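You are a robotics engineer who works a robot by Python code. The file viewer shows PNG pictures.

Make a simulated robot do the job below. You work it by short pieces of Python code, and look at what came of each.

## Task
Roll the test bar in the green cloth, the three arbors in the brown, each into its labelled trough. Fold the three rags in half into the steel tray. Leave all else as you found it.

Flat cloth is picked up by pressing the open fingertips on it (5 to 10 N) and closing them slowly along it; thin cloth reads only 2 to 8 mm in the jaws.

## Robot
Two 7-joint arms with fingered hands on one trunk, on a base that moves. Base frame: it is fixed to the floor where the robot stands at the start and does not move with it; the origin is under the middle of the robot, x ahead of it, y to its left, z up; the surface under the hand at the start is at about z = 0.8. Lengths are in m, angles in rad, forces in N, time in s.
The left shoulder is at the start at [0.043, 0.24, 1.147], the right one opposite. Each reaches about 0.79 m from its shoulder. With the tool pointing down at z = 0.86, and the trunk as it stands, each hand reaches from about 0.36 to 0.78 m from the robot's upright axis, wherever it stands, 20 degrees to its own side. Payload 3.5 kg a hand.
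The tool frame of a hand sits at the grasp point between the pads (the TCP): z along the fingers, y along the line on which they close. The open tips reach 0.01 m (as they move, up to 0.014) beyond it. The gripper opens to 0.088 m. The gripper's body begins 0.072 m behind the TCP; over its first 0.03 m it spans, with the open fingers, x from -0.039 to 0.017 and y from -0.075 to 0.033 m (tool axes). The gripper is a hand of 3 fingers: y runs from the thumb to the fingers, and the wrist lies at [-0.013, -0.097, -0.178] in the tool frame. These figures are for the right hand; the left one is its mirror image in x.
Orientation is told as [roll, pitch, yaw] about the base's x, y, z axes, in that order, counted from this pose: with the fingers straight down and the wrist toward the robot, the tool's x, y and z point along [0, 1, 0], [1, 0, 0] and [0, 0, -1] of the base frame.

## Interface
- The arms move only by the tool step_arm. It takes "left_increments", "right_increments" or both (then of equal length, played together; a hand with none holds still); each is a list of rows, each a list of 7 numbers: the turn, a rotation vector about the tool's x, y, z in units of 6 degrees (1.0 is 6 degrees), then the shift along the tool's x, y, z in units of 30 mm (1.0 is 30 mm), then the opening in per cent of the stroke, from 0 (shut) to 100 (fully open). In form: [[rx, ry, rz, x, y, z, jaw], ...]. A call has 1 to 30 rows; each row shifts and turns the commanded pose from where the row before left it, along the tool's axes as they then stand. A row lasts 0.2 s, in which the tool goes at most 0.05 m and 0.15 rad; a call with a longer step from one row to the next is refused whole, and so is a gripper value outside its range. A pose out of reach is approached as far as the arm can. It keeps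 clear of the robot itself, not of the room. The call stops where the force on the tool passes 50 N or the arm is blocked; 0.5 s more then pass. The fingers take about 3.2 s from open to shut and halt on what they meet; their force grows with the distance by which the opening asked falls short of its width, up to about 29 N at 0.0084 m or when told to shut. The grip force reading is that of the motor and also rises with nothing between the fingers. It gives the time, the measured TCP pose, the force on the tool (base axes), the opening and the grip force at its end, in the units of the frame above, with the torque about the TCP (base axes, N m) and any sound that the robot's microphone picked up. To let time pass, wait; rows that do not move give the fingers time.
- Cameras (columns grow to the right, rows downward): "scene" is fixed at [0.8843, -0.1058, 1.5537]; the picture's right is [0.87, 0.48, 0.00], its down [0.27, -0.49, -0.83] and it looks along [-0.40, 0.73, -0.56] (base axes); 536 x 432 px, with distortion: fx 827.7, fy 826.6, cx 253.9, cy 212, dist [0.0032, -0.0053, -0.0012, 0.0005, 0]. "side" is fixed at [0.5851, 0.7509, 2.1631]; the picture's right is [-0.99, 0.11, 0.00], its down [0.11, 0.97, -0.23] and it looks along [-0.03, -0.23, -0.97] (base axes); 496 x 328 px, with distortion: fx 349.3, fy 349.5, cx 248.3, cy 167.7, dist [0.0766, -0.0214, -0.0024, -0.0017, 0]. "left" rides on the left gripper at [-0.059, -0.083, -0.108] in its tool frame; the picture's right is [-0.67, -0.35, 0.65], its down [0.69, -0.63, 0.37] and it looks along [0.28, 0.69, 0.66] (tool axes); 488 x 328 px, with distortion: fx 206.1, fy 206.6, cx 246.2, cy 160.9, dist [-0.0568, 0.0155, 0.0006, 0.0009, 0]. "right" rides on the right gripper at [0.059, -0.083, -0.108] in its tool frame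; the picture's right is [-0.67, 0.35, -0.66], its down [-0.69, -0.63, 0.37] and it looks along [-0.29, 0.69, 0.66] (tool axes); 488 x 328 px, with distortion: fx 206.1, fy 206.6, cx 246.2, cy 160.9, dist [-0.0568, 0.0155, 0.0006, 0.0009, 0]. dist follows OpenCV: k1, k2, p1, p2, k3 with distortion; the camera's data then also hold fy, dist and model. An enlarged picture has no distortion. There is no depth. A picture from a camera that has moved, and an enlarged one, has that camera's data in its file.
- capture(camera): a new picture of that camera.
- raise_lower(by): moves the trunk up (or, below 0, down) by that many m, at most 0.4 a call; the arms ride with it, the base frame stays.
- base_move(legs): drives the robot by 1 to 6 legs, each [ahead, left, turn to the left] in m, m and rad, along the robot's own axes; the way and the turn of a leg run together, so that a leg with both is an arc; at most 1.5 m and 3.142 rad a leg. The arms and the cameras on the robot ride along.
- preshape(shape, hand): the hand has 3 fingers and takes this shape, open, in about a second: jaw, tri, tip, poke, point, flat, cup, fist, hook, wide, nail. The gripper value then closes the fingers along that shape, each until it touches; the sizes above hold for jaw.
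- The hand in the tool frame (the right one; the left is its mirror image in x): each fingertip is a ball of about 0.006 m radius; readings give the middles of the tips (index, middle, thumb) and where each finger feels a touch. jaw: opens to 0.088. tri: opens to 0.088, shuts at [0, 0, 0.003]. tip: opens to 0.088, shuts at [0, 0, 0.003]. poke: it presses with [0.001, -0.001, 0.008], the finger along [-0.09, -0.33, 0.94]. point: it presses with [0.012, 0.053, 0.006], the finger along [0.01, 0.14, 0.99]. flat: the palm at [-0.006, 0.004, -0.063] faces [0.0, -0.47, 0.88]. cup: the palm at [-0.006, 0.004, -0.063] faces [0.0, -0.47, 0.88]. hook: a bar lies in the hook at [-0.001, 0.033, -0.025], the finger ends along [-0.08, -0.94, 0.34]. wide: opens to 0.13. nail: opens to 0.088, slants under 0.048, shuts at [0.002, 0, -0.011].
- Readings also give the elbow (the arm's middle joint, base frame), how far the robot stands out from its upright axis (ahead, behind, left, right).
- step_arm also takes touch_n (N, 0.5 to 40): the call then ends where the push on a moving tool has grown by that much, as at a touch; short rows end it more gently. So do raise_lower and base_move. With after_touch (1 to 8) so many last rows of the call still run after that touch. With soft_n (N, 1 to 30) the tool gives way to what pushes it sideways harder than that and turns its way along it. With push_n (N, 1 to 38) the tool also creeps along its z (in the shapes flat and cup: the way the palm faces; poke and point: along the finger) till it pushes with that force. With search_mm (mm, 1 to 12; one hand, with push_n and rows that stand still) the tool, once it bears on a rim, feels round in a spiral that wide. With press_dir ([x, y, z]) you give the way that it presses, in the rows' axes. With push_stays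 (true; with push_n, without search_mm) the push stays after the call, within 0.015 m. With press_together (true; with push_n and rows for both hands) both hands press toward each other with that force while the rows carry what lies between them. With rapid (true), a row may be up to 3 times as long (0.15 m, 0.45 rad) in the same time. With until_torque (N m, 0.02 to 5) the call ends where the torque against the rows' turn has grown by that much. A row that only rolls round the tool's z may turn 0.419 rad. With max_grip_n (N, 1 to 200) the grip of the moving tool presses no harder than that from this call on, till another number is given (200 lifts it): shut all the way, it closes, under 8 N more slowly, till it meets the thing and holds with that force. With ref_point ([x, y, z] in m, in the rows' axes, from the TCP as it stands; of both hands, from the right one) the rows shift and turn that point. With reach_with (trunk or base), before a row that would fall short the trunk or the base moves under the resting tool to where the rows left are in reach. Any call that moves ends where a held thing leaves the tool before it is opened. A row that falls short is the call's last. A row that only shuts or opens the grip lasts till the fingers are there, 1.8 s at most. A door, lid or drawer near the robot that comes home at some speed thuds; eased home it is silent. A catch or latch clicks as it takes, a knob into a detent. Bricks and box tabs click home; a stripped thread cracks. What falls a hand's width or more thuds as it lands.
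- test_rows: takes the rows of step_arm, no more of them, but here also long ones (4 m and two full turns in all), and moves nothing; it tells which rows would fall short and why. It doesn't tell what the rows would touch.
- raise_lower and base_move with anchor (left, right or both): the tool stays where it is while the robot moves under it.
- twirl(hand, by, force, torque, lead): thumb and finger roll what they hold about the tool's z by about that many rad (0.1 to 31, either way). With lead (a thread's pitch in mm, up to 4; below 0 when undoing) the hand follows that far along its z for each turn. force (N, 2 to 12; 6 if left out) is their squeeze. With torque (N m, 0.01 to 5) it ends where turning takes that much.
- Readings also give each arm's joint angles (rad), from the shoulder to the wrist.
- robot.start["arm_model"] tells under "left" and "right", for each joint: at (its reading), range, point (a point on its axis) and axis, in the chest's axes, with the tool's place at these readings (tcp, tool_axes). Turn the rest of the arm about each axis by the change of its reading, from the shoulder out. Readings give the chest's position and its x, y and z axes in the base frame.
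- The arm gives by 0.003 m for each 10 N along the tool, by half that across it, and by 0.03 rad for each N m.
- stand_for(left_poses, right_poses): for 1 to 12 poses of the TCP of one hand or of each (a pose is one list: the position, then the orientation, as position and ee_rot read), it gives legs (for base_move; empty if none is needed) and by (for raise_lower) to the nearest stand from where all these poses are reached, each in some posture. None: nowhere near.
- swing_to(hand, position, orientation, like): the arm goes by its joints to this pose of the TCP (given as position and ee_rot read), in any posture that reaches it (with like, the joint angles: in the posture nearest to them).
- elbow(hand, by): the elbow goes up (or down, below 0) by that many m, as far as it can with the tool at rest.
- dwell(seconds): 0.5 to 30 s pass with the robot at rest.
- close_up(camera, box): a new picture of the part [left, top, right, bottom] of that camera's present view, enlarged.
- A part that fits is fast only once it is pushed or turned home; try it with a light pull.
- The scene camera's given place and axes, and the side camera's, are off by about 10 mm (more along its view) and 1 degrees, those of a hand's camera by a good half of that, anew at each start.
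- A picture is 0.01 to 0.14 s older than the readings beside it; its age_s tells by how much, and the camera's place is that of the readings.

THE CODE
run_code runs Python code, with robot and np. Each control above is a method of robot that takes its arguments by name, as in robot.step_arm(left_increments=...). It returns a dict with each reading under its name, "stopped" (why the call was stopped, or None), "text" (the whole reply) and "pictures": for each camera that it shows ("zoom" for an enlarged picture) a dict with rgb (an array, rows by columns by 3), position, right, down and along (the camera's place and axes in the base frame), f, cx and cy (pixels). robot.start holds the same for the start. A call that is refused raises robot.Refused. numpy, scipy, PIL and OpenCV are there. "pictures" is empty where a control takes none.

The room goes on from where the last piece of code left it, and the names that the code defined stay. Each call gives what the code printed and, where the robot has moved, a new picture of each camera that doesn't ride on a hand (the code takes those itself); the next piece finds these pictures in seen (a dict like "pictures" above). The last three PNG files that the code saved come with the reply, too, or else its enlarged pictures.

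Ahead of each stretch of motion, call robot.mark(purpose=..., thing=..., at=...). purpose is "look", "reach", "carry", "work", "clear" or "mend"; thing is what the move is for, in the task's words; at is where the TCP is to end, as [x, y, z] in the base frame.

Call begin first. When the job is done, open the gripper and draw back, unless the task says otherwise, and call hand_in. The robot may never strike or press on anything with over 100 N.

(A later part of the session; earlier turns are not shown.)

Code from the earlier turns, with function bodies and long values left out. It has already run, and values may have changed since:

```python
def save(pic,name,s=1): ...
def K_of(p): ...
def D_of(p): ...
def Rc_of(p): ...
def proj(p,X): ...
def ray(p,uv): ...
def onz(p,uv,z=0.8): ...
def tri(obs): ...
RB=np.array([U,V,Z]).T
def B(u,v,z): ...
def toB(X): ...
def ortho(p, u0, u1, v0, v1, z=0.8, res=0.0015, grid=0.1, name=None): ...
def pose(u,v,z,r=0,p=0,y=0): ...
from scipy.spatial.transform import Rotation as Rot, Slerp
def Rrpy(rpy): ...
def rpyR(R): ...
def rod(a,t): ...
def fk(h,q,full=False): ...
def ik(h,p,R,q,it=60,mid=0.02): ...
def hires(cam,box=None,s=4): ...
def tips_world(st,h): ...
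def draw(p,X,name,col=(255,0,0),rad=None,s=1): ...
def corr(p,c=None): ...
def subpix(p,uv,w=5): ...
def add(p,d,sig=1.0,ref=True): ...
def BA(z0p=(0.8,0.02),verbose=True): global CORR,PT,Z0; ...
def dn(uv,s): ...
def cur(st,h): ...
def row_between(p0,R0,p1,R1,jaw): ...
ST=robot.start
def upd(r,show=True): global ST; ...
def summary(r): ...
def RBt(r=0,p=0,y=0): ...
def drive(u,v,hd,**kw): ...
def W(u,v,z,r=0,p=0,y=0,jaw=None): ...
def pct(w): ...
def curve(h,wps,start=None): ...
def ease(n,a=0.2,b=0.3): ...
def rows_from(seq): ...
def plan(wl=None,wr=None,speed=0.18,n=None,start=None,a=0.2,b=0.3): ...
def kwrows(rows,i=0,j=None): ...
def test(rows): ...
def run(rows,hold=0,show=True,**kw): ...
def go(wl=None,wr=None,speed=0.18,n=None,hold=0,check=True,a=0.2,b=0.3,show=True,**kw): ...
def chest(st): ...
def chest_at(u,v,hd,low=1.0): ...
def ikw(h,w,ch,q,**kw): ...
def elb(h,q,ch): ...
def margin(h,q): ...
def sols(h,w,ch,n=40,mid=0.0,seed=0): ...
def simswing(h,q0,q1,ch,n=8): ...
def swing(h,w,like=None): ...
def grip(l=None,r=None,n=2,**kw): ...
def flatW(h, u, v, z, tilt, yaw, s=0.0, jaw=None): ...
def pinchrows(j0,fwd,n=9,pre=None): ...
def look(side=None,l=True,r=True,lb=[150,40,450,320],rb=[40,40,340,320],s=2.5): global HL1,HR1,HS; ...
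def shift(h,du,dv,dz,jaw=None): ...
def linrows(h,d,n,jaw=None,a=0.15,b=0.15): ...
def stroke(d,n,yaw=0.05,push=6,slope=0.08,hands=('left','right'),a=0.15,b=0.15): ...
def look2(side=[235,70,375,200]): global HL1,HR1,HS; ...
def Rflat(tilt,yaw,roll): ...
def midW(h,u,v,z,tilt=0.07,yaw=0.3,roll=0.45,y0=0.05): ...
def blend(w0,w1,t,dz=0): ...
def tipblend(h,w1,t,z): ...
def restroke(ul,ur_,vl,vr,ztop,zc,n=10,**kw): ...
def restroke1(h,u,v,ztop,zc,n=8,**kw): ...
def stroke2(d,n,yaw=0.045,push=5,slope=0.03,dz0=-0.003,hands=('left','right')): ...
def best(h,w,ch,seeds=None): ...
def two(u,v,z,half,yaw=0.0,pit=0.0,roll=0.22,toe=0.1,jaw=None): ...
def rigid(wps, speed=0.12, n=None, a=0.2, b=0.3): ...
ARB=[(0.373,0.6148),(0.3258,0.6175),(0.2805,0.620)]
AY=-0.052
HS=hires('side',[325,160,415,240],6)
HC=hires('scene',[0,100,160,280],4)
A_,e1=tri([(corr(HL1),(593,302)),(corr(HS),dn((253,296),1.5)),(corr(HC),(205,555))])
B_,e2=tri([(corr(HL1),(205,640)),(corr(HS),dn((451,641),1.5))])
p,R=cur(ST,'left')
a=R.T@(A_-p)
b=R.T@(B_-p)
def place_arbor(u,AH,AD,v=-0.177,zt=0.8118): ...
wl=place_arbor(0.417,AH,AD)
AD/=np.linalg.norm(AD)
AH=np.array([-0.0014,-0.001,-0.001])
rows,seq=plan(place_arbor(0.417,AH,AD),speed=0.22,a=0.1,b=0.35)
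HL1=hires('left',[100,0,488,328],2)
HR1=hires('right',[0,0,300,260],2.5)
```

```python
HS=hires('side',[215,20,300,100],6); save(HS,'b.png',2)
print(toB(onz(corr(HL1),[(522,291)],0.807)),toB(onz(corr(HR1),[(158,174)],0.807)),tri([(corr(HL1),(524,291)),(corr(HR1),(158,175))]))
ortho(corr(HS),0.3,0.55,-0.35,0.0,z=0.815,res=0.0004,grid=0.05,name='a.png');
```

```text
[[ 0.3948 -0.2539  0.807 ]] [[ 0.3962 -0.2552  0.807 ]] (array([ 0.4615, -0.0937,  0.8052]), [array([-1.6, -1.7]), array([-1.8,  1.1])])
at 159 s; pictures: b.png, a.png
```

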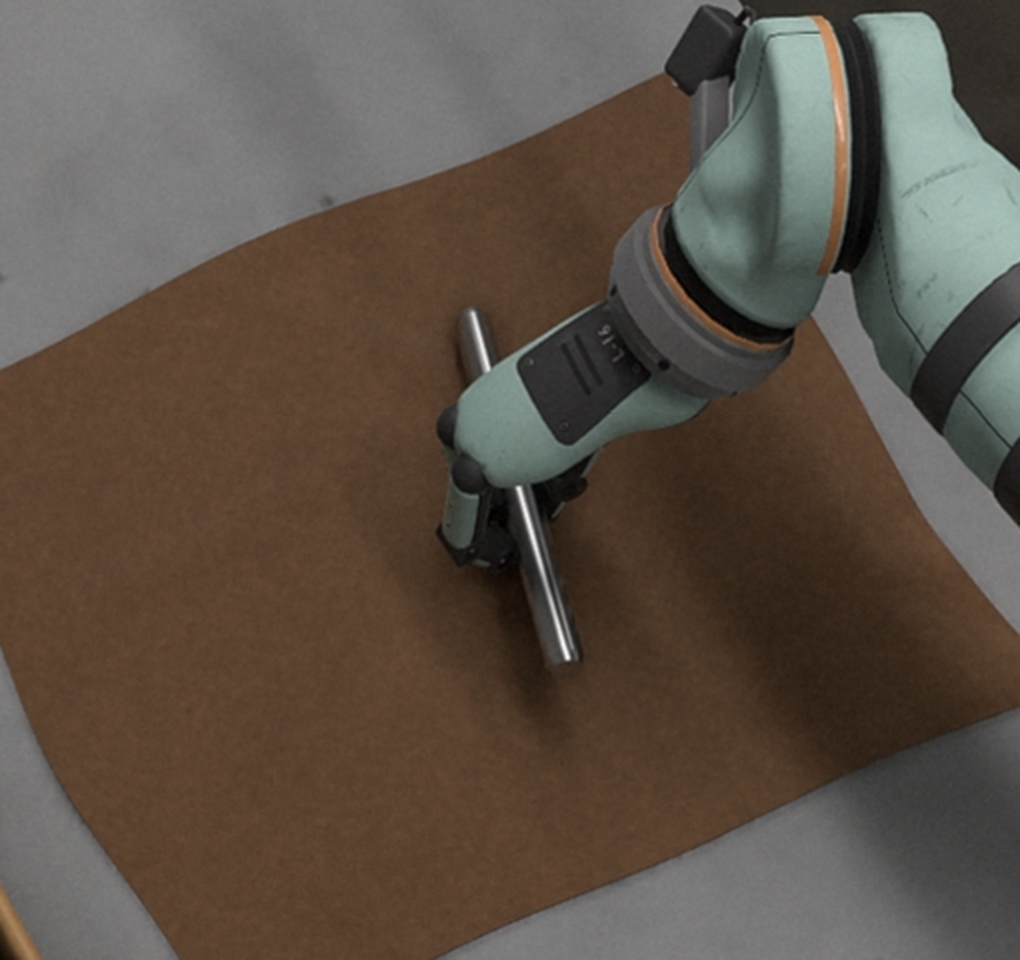

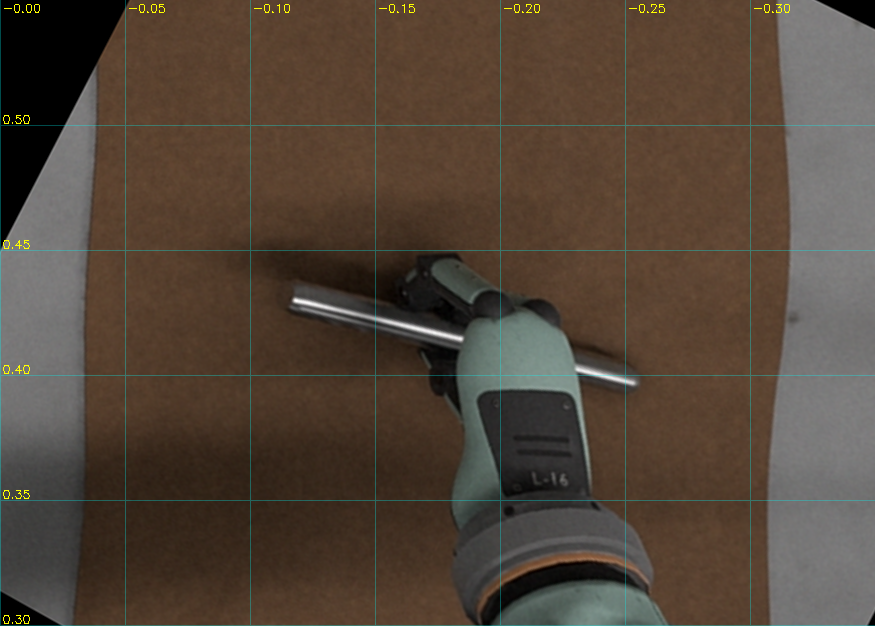

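```python
rows,seq=plan([W(0.417,-0.1753,0.8118,-0.02,0,0.1)],n=3,a=0,b=0)
for r,j in zip(rows['left'],(0,4,8)): r[6]=j
rows['left']+=[[0,0,0,0,0,0,j] for j in (12,15,15,15)]
run(rows); print(ST['left_fingertips'])
def brown(z=0.807,u0=0.25,u1=0.55,res=0.0004,name='b.png',box=[205,20,310,110]):
    global HS
    HS=hires('side',box,6); ortho(corr(HS),u0,u1,-0.36,0.0,z=z,res=res,grid=0.05,name=name)
brown()
HL1=hires('left',[100,0,488,328],2); save(HL1,'a.png')
```

```text
t=161.2 stopped: None
  left pos [ 0.417  -0.1751  0.8115] rpy [-0.017  0.002  0.107] F [-0.   0.8 -1. ] T [-0.25  0.07  0.04] w 0.0137 gf 4.1 q [ 1.36 -0.   -1.21  1.18  1.02 -1.81  2.1 ]
  right pos [ 0.3599 -0.4308  0.8993] rpy [0.005 0.    0.003] F [-1.1 -1.5 -0.6] T [ 0.33 -0.22  0.  ] w 0.0367 gf 0.0 q [ 1.26  1.87 -1.46  2.16  1.21 -0.72  1.18]
  base [-0.0958 -0.0375] 0.011 chest [-0.0748 -0.0375  1.1266] pitch 0.169 [-0.204, 0.251]
  > left_touch: [[-0.0048, 0.0049, 0.0031], -, [0.0007, -0.0089, 0.0029]]
  > left joints allow a turn about the tool's z of: [2.094, -0.524]
[[-0.0055, 0.0089, 0.0028], [0.0092, 0.011, 0.0023], [-0.0001, -0.0124, 0.0025]]
at 161 s; pictures: scene, side, b.png, a.png
```

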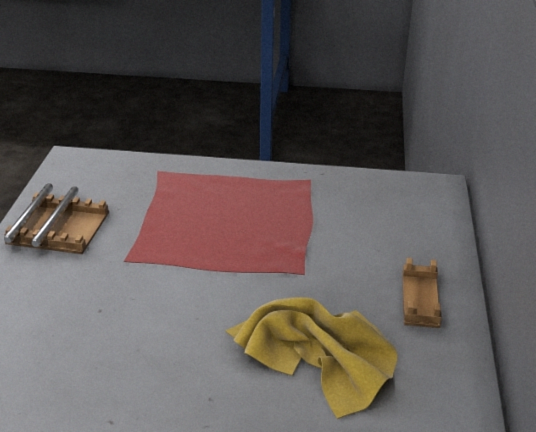

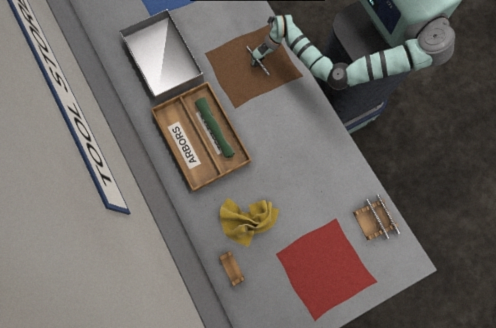

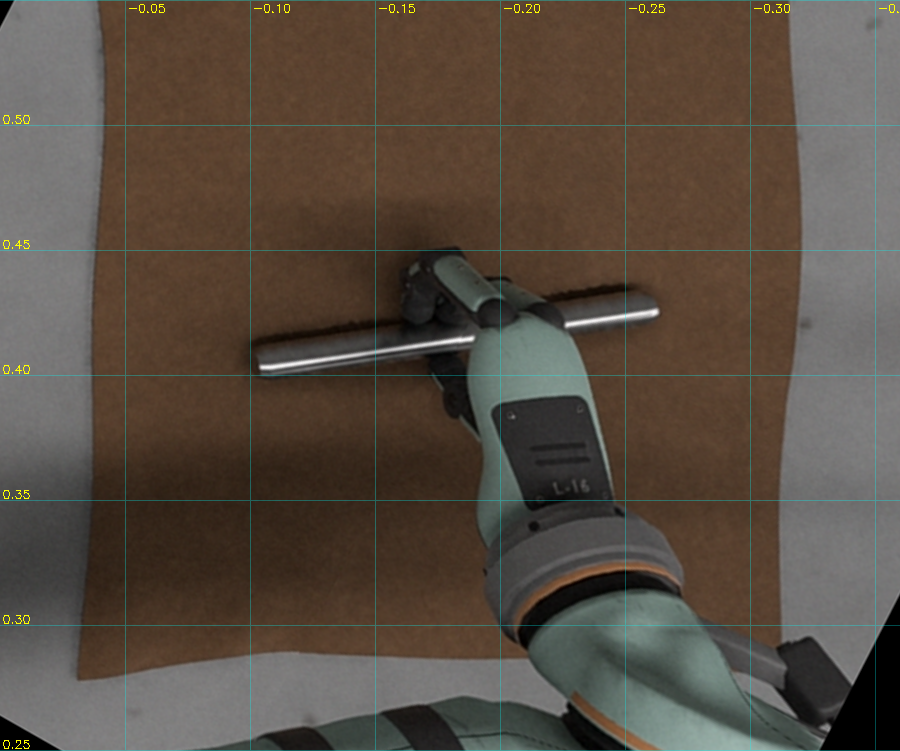

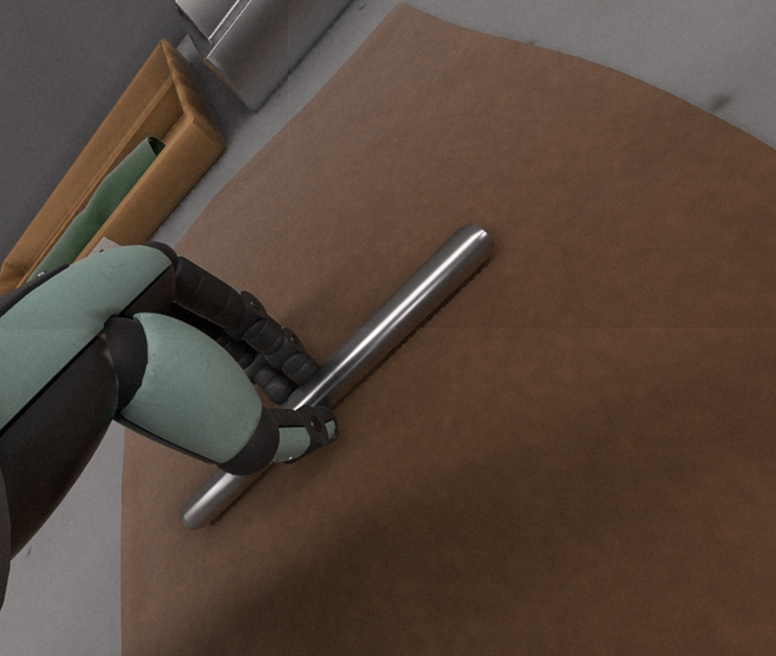

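```python
go([W(0.417,-0.172,0.8118,-0.005,0,-0.035,13)],None,n=4,check=False,show=False,hold=1)
brown(); print(ST['left_fingertips'],ST.get('left_touch'))
```

```text
[[-0.0047, 0.0132, 0.0029], [0.0086, 0.0116, 0.0033], [-0.0011, -0.0121, 0.0035]] [[-0.0054, 0.0072, 0.0034], [0.0084, 0.0064, 0.0053], [0.0004, -0.0069, 0.0042]]
at 163 s; pictures: scene, side, b.png
```

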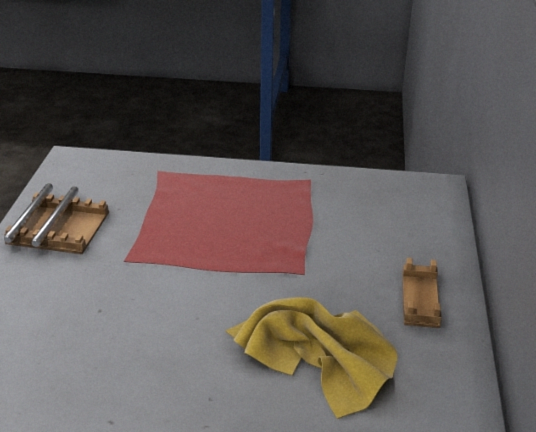

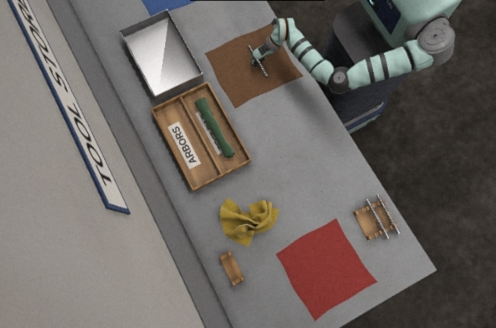

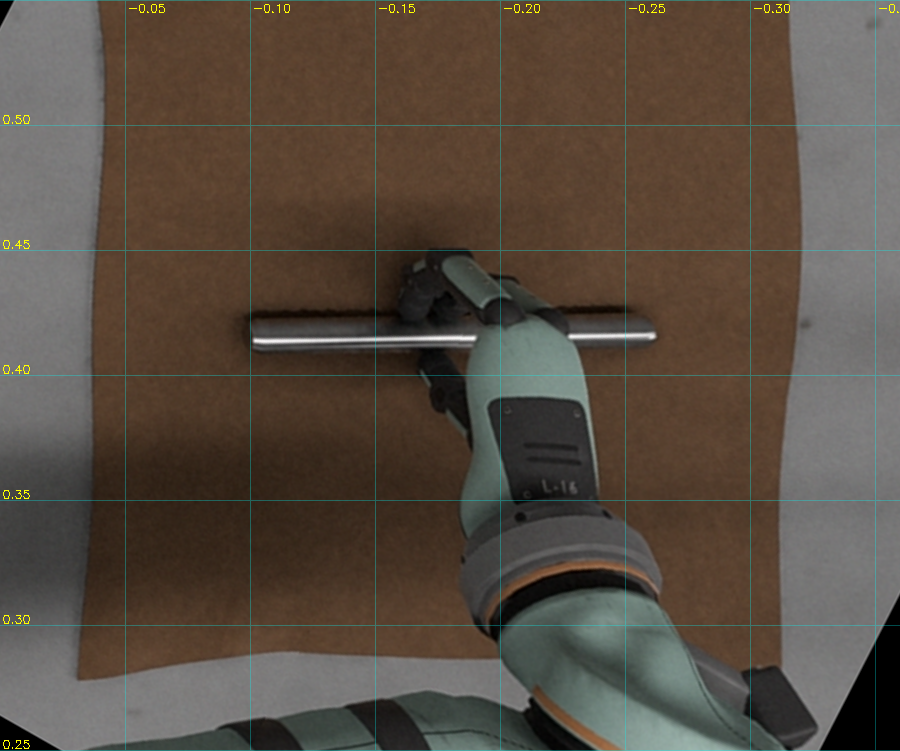

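```python
def leave_and_fetch(i,name):
    robot.mark(purpose='reach',thing=name,at=B(ARB[i][0],ARB[i][1],0.825).tolist())
    p=toB(ST['left_position']); u,v=ARB[i]
    rows,seq=plan([W(p[0],p[1]+0.002,0.84,0,0,-0.02,24),W(p[0]-0.02,p[1]+0.15,0.875,0,0,-0.02,25),W(u,v-0.12,0.88,0,0,AY,26),W(u,v-0.002,0.852,0,0,AY,26),W(u,v+0.001,0.8252,0,0,AY,26)],speed=0.23,a=0.15,b=0.3)
    for r in rows['left']: r[6]=max(r[6],23)
    rows['left']=[[0,0,0,0,0,0,j] for j in (19,23)]+rows['left']
    assert test(rows); run(rows)
leave_and_fetch(1,'second arbor')
HL1=hires('left',[120,40,440,320],2.5); save(HL1,'a.png'); brown()
```

```text
30 rows: ['every row is in reach']
t=169.9 stopped: None
  left pos [0.327  0.6191 0.8229] rpy [-0.004  0.002 -0.05 ] F [-0.6  0.1 -1.4] T [-0.03  0.02  0.02] w 0.0212 gf 0.0 q [ 0.48  1.7  -0.96  1.2   2.78 -0.61 -0.82]
  right pos [ 0.3598 -0.4292  0.9   ] rpy [0.003 0.    0.003] F [-0.8 -2.1  0.1] T [ 0.33 -0.1   0.  ] w 0.0367 gf 0.1 q [ 1.26  1.87 -1.46  2.16  1.21 -0.72  1.18]
  base [-0.0958 -0.0375] 0.011 chest [-0.0754 -0.0345  1.1257] pitch 0.169 [-0.204, 0.251]
  > left joints allow a turn about the tool's z of: [0.698, -0.175]
at 170 s; pictures: scene, side, a.png, b.png
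```

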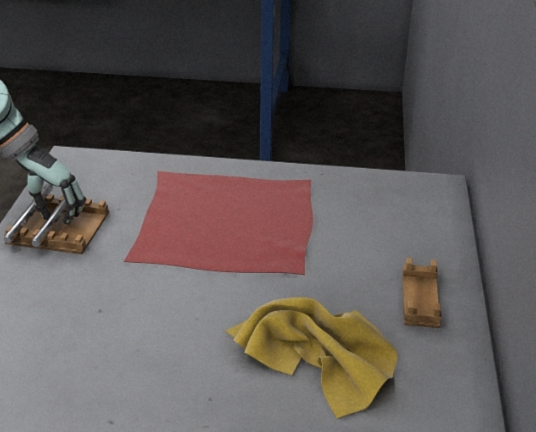

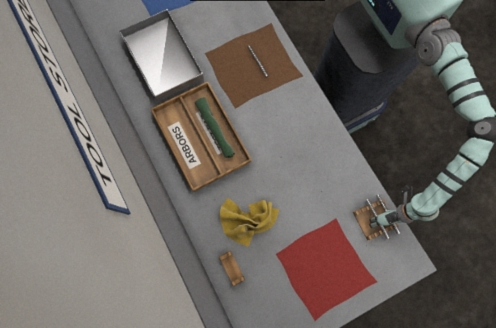

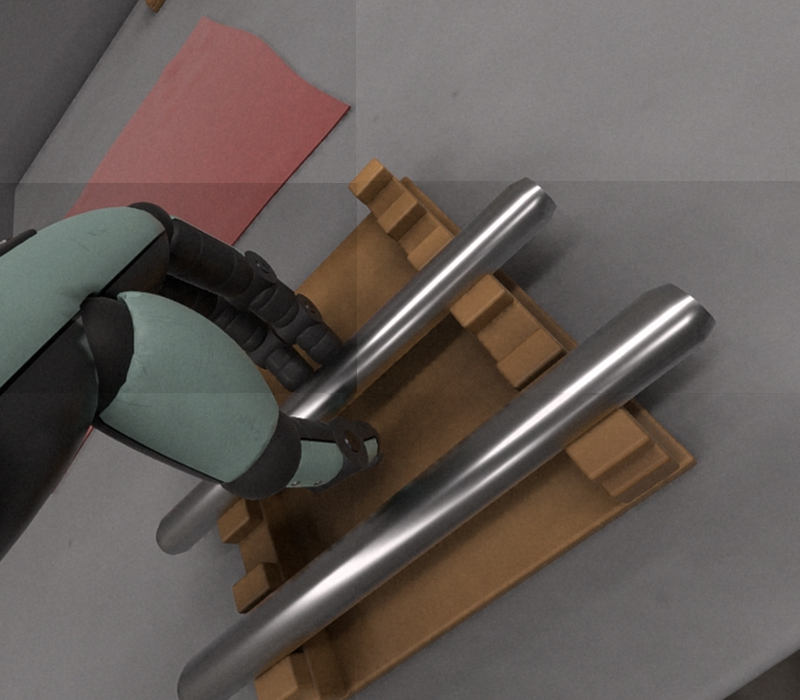

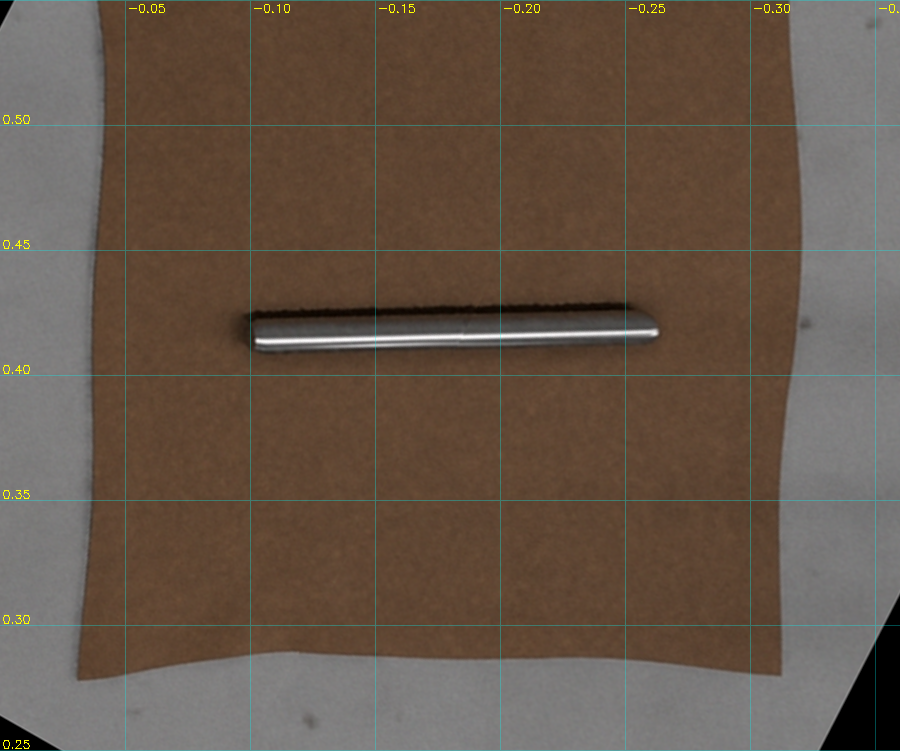

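```python
def pinch_arbor(i):
    u,v=ARB[i]; p=toB(ST['left_position'])
    d=(u-p[0],v-0.0005-p[1],0.8252-p[2])
    rows={'left':linrows('left',d,2,20,0,0)+[[0,0,0,0,0,0,0]]*2}
    run(rows,max_grip_n=5,show=False); print(toB(ST['left_position']),ST['left_fingertips'],ST.get('left_touch'),ST['left_gripper_width'],ST['left_gripper_force'])
def carry_arbor(u,name):
    robot.mark(purpose='carry',thing=name,at=B(u,-0.178,0.812).tolist())
    p=toB(ST['left_position'])
    rows,seq=plan([W(p[0],p[1]-0.001,0.846,0,0,AY),W(p[0]+0.01,p[1]-0.08,0.878,0,0,-0.03),W(u,0.08,0.88,0,0,-0.02),W(u,-0.15,0.852,-0.02,0,-0.02),W(u,-0.178,0.824,-0.02,0,-0.02)],speed=0.23,a=0.2,b=0.3)
    assert test(rows); run(rows); print(ST['left_fingertips'],ST.get('left_touch'))
pinch_arbor(1)
if 0.006<ST['left_gripper_width']<0.013:
    carry_arbor(0.386,'second arbor'); HL1=hires('left',[100,0,488,328],2); save(HL1,'a.png'); brown(z=0.823)
```

```text
[0.3262 0.6167 0.8254] [[-0.0053, 0.0128, 0.0038], [0.0092, 0.0147, 0.0032], [-0.0002, -0.0111, 0.0018]] [[-0.0039, 0.0072, 0.0015], [0.0095, 0.0078, 0.0024], [0.0001, -0.0057, 0.0011]] 0.0155 5.0
at 172 s; pictures: scene, side
```

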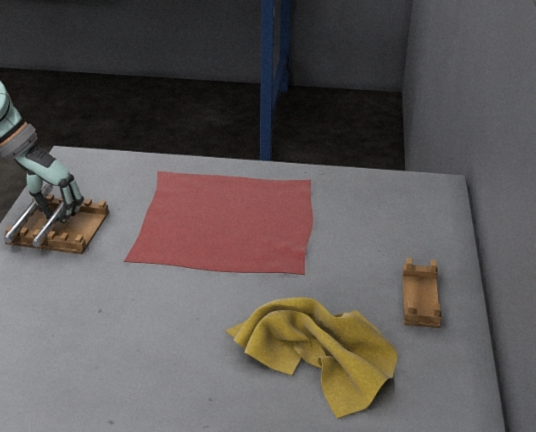

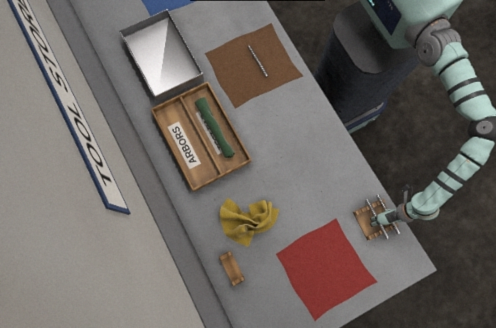

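```python
carry_arbor(0.386,'second arbor'); HL1=hires('left',[100,0,488,328],2); save(HL1,'a.png'); brown(z=0.823)
```

```text
24 rows: ['every row is in reach']
t=172.7 stopped: stopped in row 4 (left hand): the held thing left the tool; the commanded pose is now the measured one
  left pos [0.3293 0.585  0.8673] rpy [ 0.002 -0.005 -0.048] F [-0.3  1.1 -2.7] T [-0.25 -0.12  0.  ] w 0.0047 gf 0.1 q [ 0.27  1.84 -0.71  1.42  2.62 -0.54 -0.61]
  right pos [ 0.36   -0.43    0.8995] rpy [0.003 0.    0.003] F [ 0.7 -2.1 -1.8] T [ 0.46 -0.02  0.07] w 0.0367 gf 0.1 q [ 1.26  1.87 -1.46  2.16  1.21 -0.72  1.18]
  base [-0.0958 -0.0375] 0.011 chest [-0.0754 -0.0354  1.1257] pitch 0.169 [-0.204, 0.251]
  > left joints allow a turn about the tool's z of: [1.222, -0.175]
  > stopped in row 4 (left hand): the held thing left the tool; the commanded pose is now the measured one
[[-0.005, 0.0088, 0.004], [0.0091, 0.01, 0.0037], [0.0002, -0.0086, 0.0028]] None
at 173 s; pictures: scene, side, a.png, b.png
```

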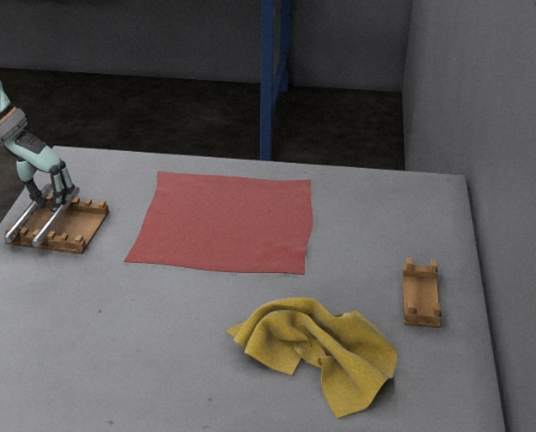

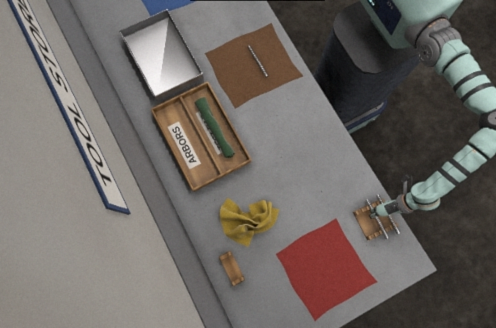

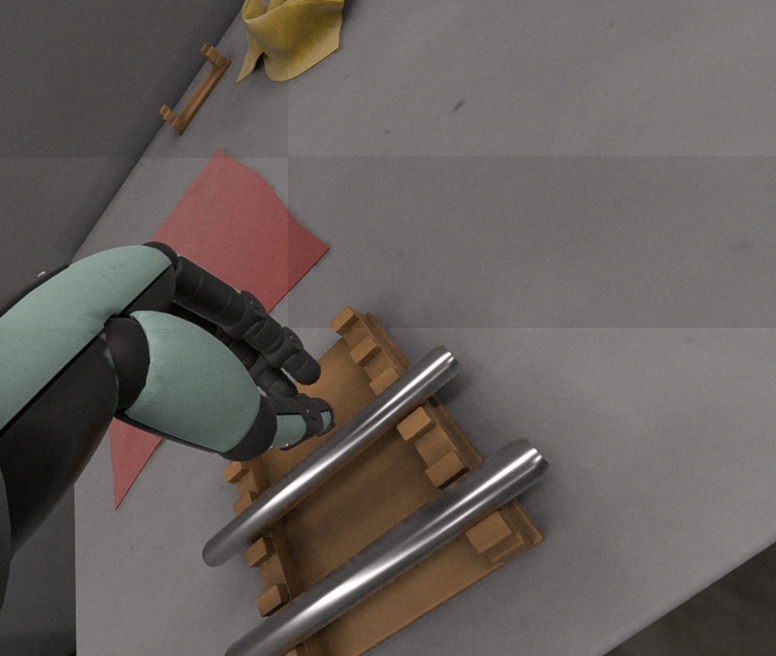

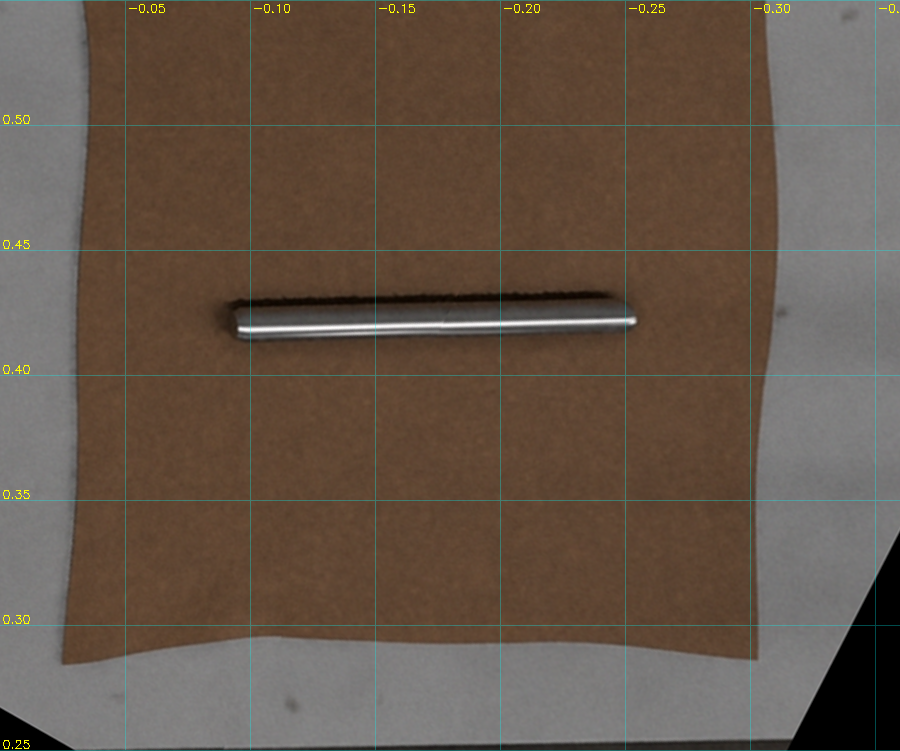

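```python
E=toB(onz(corr(HL1),[(450,359),(212,555),(540,455)],0.8227)); print(E)
u=(E[0,0]+E[1,0])/2; v=E[0,1]+0.079; print(u,v)
robot.mark(purpose='mend',thing='second arbor',at=B(u,v,0.823).tolist())
if abs(u-0.326)<0.004 and abs(v-0.618)<0.012:
    rows,seq=plan([W(u,v-0.003,0.85,0,0,AY,26),W(u,v-0.001,0.8233,0,0,AY,26)],n=6)
    for r in rows['left']: r[6]=26
    run(rows,show=False); grip(l=0,n=3,max_grip_n=9); print(ST['left_fingertips'])
```

```text
[[0.3235 0.5398 0.8227]
 [0.335  0.6989 0.8227]
 [0.2761 0.5412 0.8227]]
0.32927733322806074 0.6187566159626136
t=176.0 stopped: None
  left pos [0.3295 0.6189 0.8224] rpy [-0.003 -0.007 -0.05 ] F [ 0.8 -0.8 -0.1] T [0.08 0.15 0.05] w 0.0049 gf 8.9 q [ 0.27  1.64 -0.64  1.18  2.58 -0.66 -0.68]
  right pos [ 0.3599 -0.4291  0.9   ] rpy [0.003 0.    0.003] F [ 1.  -2.9 -1.9] T [ 0.51 -0.02  0.01] w 0.0367 gf 0.2 q [ 1.26  1.88 -1.46  2.16  1.22 -0.72  1.17]
  base [-0.0958 -0.0375] 0.011 chest [-0.0749 -0.0343  1.125 ] pitch 0.17 [-0.204, 0.251]
  > left_touch: [[-0.0054, 0.0055, -0.006], [0.0084, 0.0063, -0.0038], [-0.0008, -0.0052, -0.0051]]
  > left joints allow a turn about the tool's z of: [0.698, -0.175]
[[-0.0069, 0.0056, 0.0022], [0.0088, 0.0047, 0.0019], [0.0004, -0.0066, 0.0011]]
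at 176 s; pictures: scene, side
```

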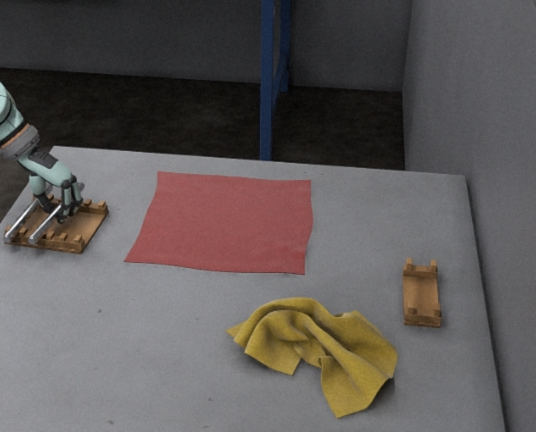

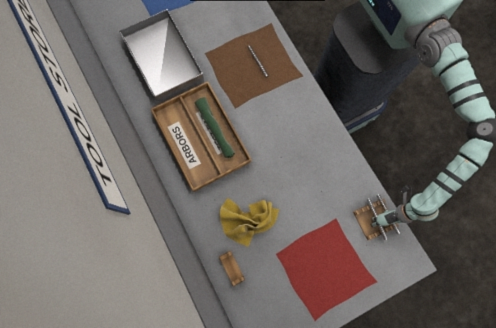

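```python
def carry_arbor(u,name):
    robot.mark(purpose='carry',thing=name,at=B(u,-0.178,0.812).tolist())
    p=toB(ST['left_position'])
    rows,seq=plan([W(p[0],p[1]-0.001,0.852,0,0,AY),W(p[0]+0.01,p[1]-0.08,0.882,0,0,-0.03),W(u,0.08,0.88,0,0,-0.02),W(u,-0.15,0.858,-0.02,0,-0.02),W(u,-0.176,0.832,-0.02,0,-0.02)],speed=0.23,a=0.2,b=0.3)
    assert test(rows); run(rows); print(ST['left_fingertips'],ST.get('left_touch'))
carry_arbor(0.386,'second arbor'); HL1=hires('left',[100,0,488,328],2); save(HL1,'a.png'); brown(z=0.837); save(HS,'c.png',1.5)
```

```text
24 rows: ['every row is in reach']
t=182.0 stopped: None
  left pos [ 0.3829 -0.1762  0.8307] rpy [-0.021  0.002 -0.025] F [-0.4  1.1 -3.7] T [-0.2  -0.03  0.01] w 0.0038 gf 9.0 q [ 1.33  0.06 -1.18  1.41  1.06 -1.91  2.09]
  right pos [ 0.3599 -0.4307  0.8993] rpy [0.005 0.    0.003] F [ 1.4 -3.  -1.5] T [0.48 0.   0.11] w 0.0367 gf 0.1 q [ 1.26  1.88 -1.46  2.16  1.21 -0.72  1.18]
  base [-0.0958 -0.0375] 0.011 chest [-0.0744 -0.0374  1.1257] pitch 0.17 [-0.204, 0.251]
  > left_touch: [[-0.0046, 0.0051, -0.0066], [0.0093, 0.0039, -0.0066], [-0.0023, -0.0071, -0.0072]]
  > left joints allow a turn about the tool's z of: [2.269, -0.698]
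[[-0.0049, 0.0038, 0.0031], [0.0088, 0.0018, 0.0009], [-0.0008, -0.0083, 0.0007]] [[-0.0046, 0.0051, -0.0066], [0.0093, 0.0039, -0.0066], [-0.0023, -0.0071, -0.0072]]
at 182 s; pictures: scene, side, a.png, b.png, c.png
```

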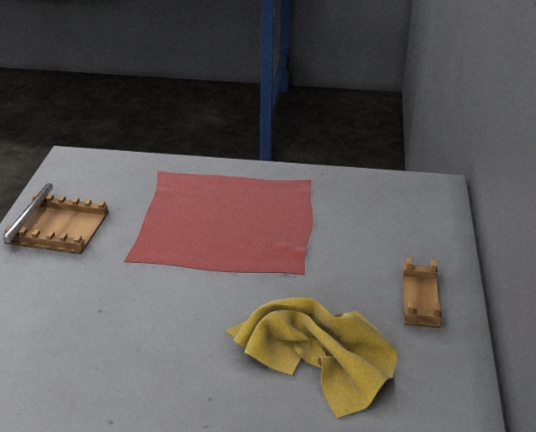

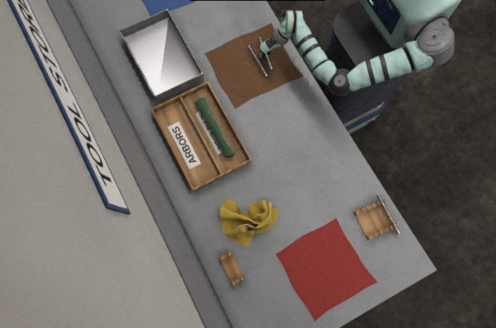

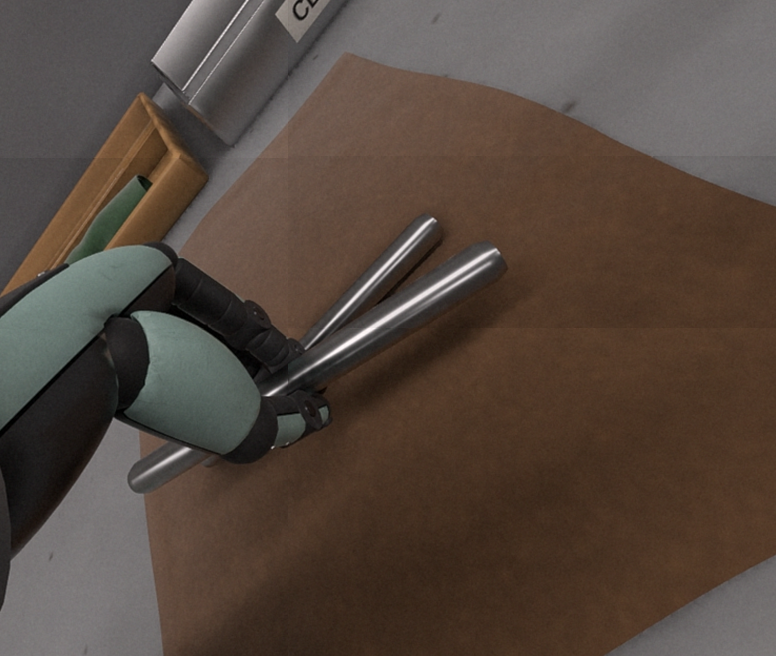

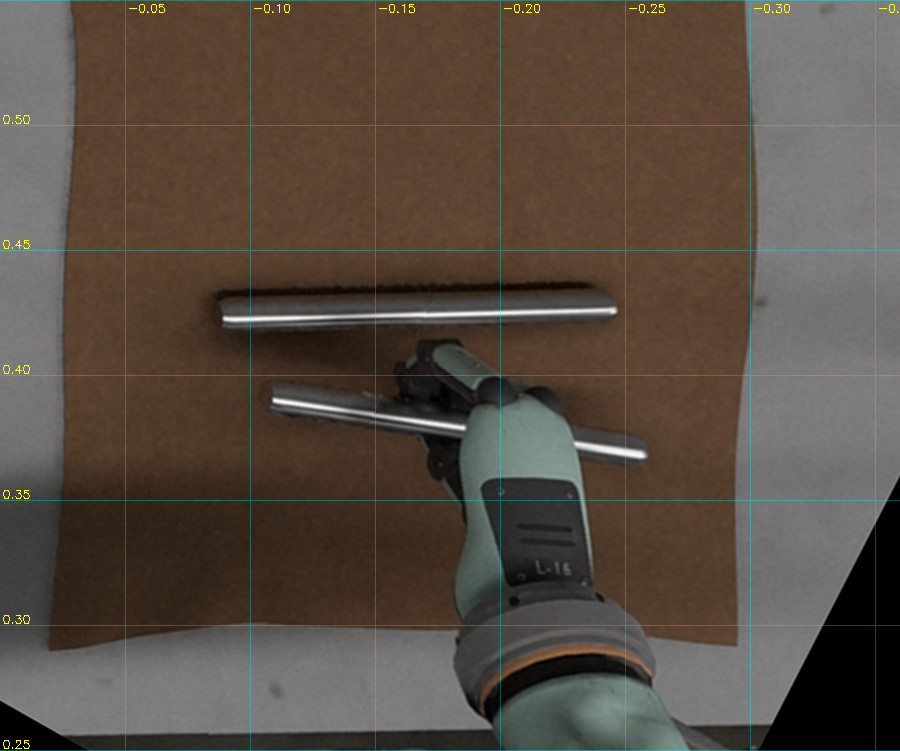

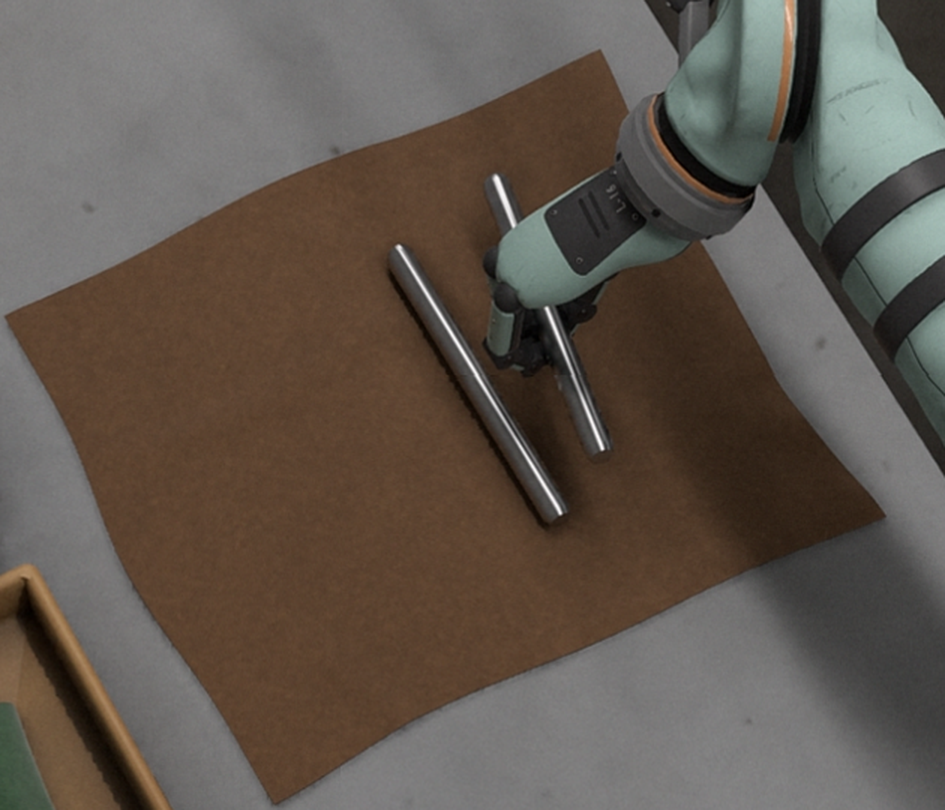

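```python
def set_arbor(u,v=-0.175,yaw=-0.03):
    rows,seq=plan([W(u,v,0.8122,-0.02,0,yaw)],n=4,a=0)
    rows['left']+=[[0,0,0,0,0,0,j] for j in (4,8,12,15,15,15)]
    run(rows); print(ST['left_fingertips'],ST.get('left_touch'))
set_arbor(0.387); brown()
```

```text
t=184.9 stopped: None
  left pos [ 0.3869 -0.1756  0.8113] rpy [-0.021  0.002 -0.025] F [-0.6 -0.1 -1.4] T [-0.04  0.05 -0.05] w 0.0139 gf 5.6 q [ 1.31  0.05 -1.21  1.37  1.   -1.84  2.06]
  right pos [ 0.3599 -0.4308  0.8993] rpy [0.005 0.    0.003] F [ 1.5 -3.  -1.7] T [0.48 0.02 0.11] w 0.0367 gf 0.1 q [ 1.26  1.88 -1.46  2.16  1.21 -0.72  1.18]
  base [-0.0958 -0.0375] 0.011 chest [-0.0744 -0.0375  1.1257] pitch 0.17 [-0.204, 0.251]
  > left_touch: [[-0.0061, 0.0036, 0.0002], [0.0102, 0.0269, -0.0009], [-0.0016, -0.0087, -0.0009]]
  > left joints allow a turn about the tool's z of: [2.269, -0.698]
[[-0.0041, 0.0087, 0.0026], [0.0093, 0.0085, 0.0003], [-0.0011, -0.0139, 0.0021]] [[-0.0061, 0.0036, 0.0002], [0.0102, 0.0269, -0.0009], [-0.0016, -0.0087, -0.0009]]
at 185 s; pictures: scene, side, b.png
```

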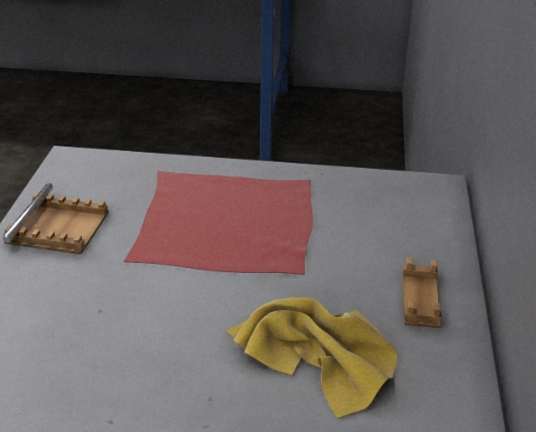

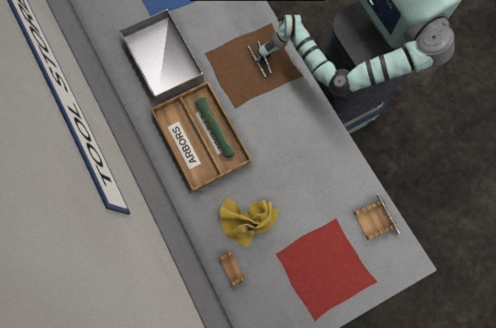

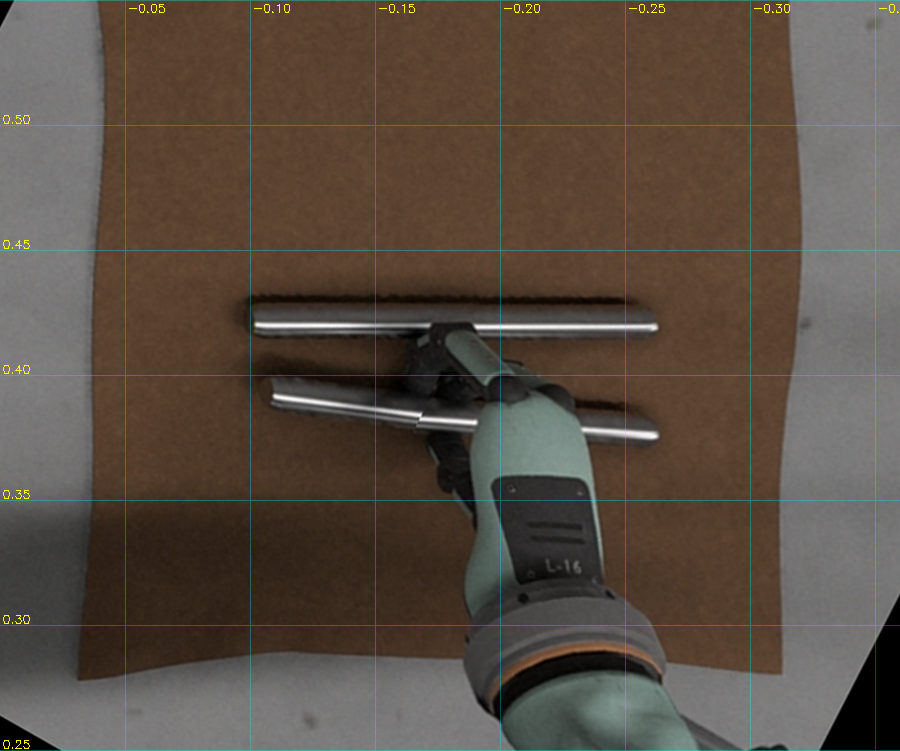

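```python
robot.mark(purpose='reach',thing='third arbor',at=B(0.2805,0.62,0.8235).tolist())
rel=linrows('left',(-0.003,0,0),3,20,0,0)
for r,j in zip(rel,(19,22,22)): r[6]=j
run({'left':rel},show=False)
u,v=ARB[2]; p=toB(ST['left_position'])
rows,seq=plan([W(p[0]-0.001,p[1]+0.002,0.84,0,0,-0.02,23),W(p[0]-0.02,p[1]+0.15,0.875,0,0,-0.02,25),W(u+0.01,v-0.12,0.88,0,0,AY,26),W(u,v-0.002,0.852,0,0,AY,26),W(u,v,0.8248,0,0,AY,26)],speed=0.23,a=0.15,b=0.3)
if test(rows):
    run(rows); HL1=hires('left',[120,40,440,320],2.5); save(HL1,'a.png')
brown()
```

```text
28 rows: ['every row is in reach']
t=194.5 stopped: None
  left pos [0.2825 0.6201 0.8283] rpy [ 0.     0.    -0.055] F [-0.3 -0.1 -0.5] T [-0.07  0.03  0.03] w 0.0211 gf 0.0 q [-0.15  1.74 -0.36  1.31 -0.65  0.58  1.97]
  right pos [ 0.3598 -0.4292  0.8999] rpy [0.003 0.    0.003] F [-1.7 -0.2  0.4] T [ 0.08 -0.24 -0.12] w 0.0367 gf 0.1 q [ 1.26  1.87 -1.46  2.16  1.22 -0.72  1.17]
  base [-0.0958 -0.0375] 0.011 chest [-0.0756 -0.0346  1.1254] pitch 0.169 [-0.204, 0.251]
  > left joints allow a turn about the tool's z of: [1.047, -0.175]
at 195 s; pictures: scene, side, a.png, b.png
```

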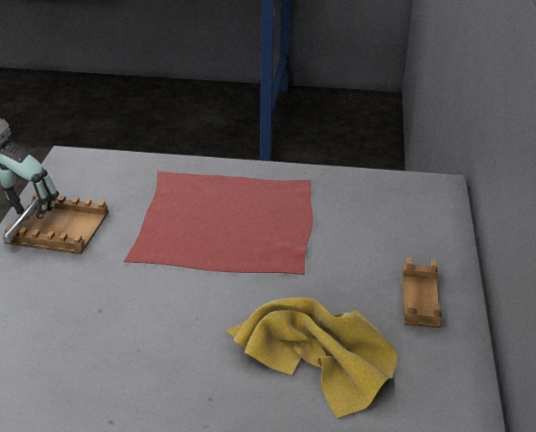

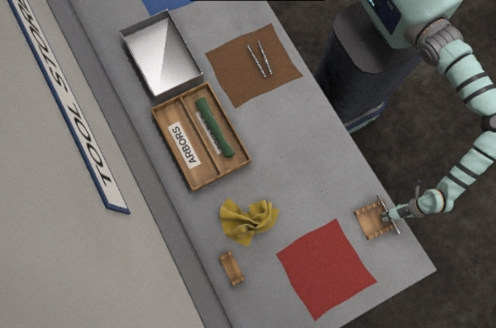

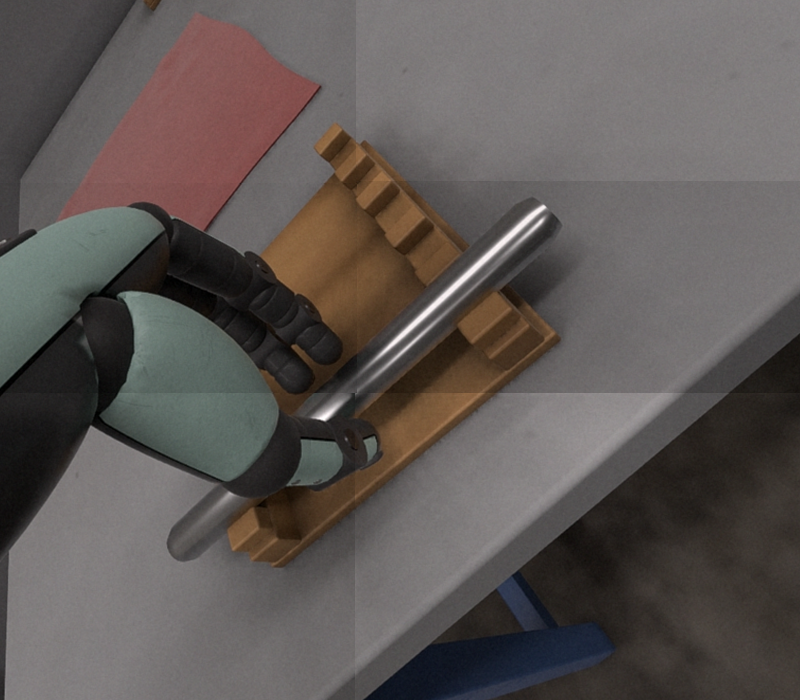

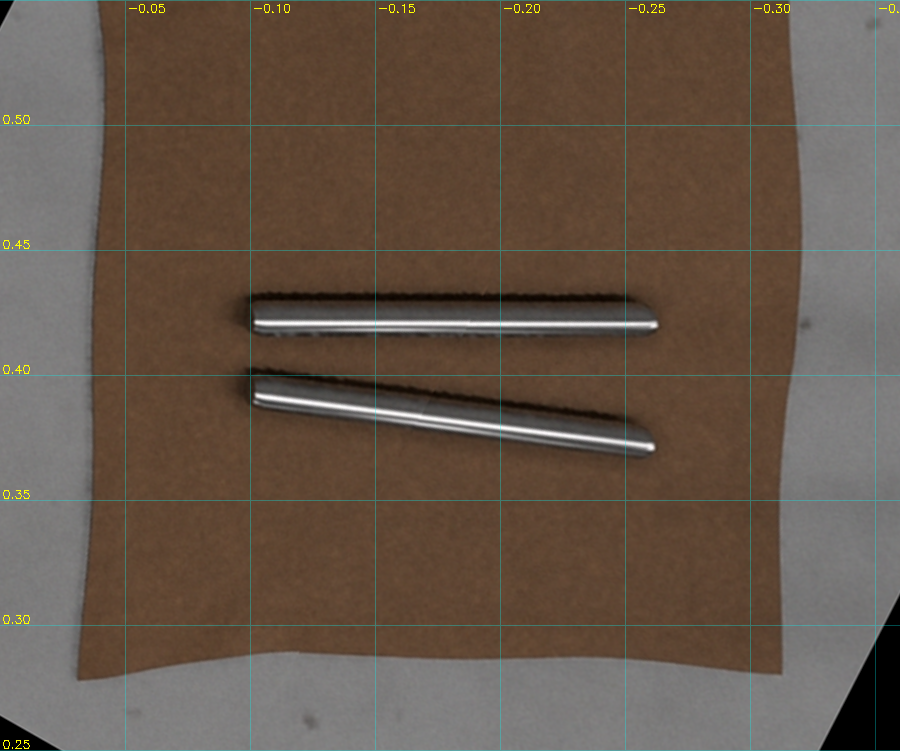

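```python
E=toB(onz(corr(HL1),[(548,214),(181,545)],0.8227)); print(E)
u=(E[0,0]+E[1,0])/2; v=(E[0,1]+E[1,1])/2; p=toB(ST['left_position'])
rows={'left':linrows('left',(u-p[0],v-p[1],0.8235-p[2]),3,24,0,0)+[[0,0,0,0,0,0,0]]*3}
run(rows,max_grip_n=9); print(ST['left_fingertips'])
u=0.349; p=toB(ST['left_position'])
rows,seq=plan([W(p[0],p[1]-0.001,0.852,0,0,AY),W(p[0]+0.01,p[1]-0.08,0.882,0,0,-0.03),W(u,0.08,0.88,0,0,0.0),W(u,-0.15,0.858,-0.02,0,0.03),W(u,-0.176,0.832,-0.02,0,0.03)],speed=0.23,a=0.2,b=0.3)
test(rows)
```

```text
[[0.2761 0.5409 0.8227]
 [0.2884 0.7033 0.8227]]
t=196.9 stopped: None
  left pos [0.2829 0.6228 0.8233] rpy [ 0.     0.    -0.055] F [-0.4  0.3 -0.6] T [-0.09  0.    0.09] w 0.0067 gf 9.0 q [-0.12  1.72 -0.38  1.29 -0.68  0.59  1.97]
  right pos [ 0.3598 -0.429   0.9001] rpy [0.003 0.    0.003] F [-1.7 -0.1  0.3] T [ 0.09 -0.22 -0.13] w 0.0367 gf 0.2 q [ 1.26  1.87 -1.46  2.16  1.22 -0.72  1.17]
  base [-0.0958 -0.0375] 0.011 chest [-0.0754 -0.0342  1.1254] pitch 0.169 [-0.204, 0.251]
  > left_touch: [[-0.0046, 0.0051, 0.0004], [0.0085, 0.0054, 0.0014], [0.0, -0.0077, 0.0008]]
  > left joints allow a turn about the tool's z of: [0.873, -0.175]
[[-0.0051, 0.0069, 0.0031], [0.0088, 0.0079, 0.003], [-0.0006, -0.0111, 0.0026]]
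24 rows: ['left hand would fall short: row 13, 14, 15, 16, 17, 18, 19, 20, 21, 22, 23, 24 (row 13: joint 1, 2 at its end (1 is at the shoulder); short by 0.005 m and 0.0 rad; another posture of the arm reaches the last pose; with reach_with the robot looks for a place from which the rows are in reach)']
at 197 s; pictures: scene, side
```

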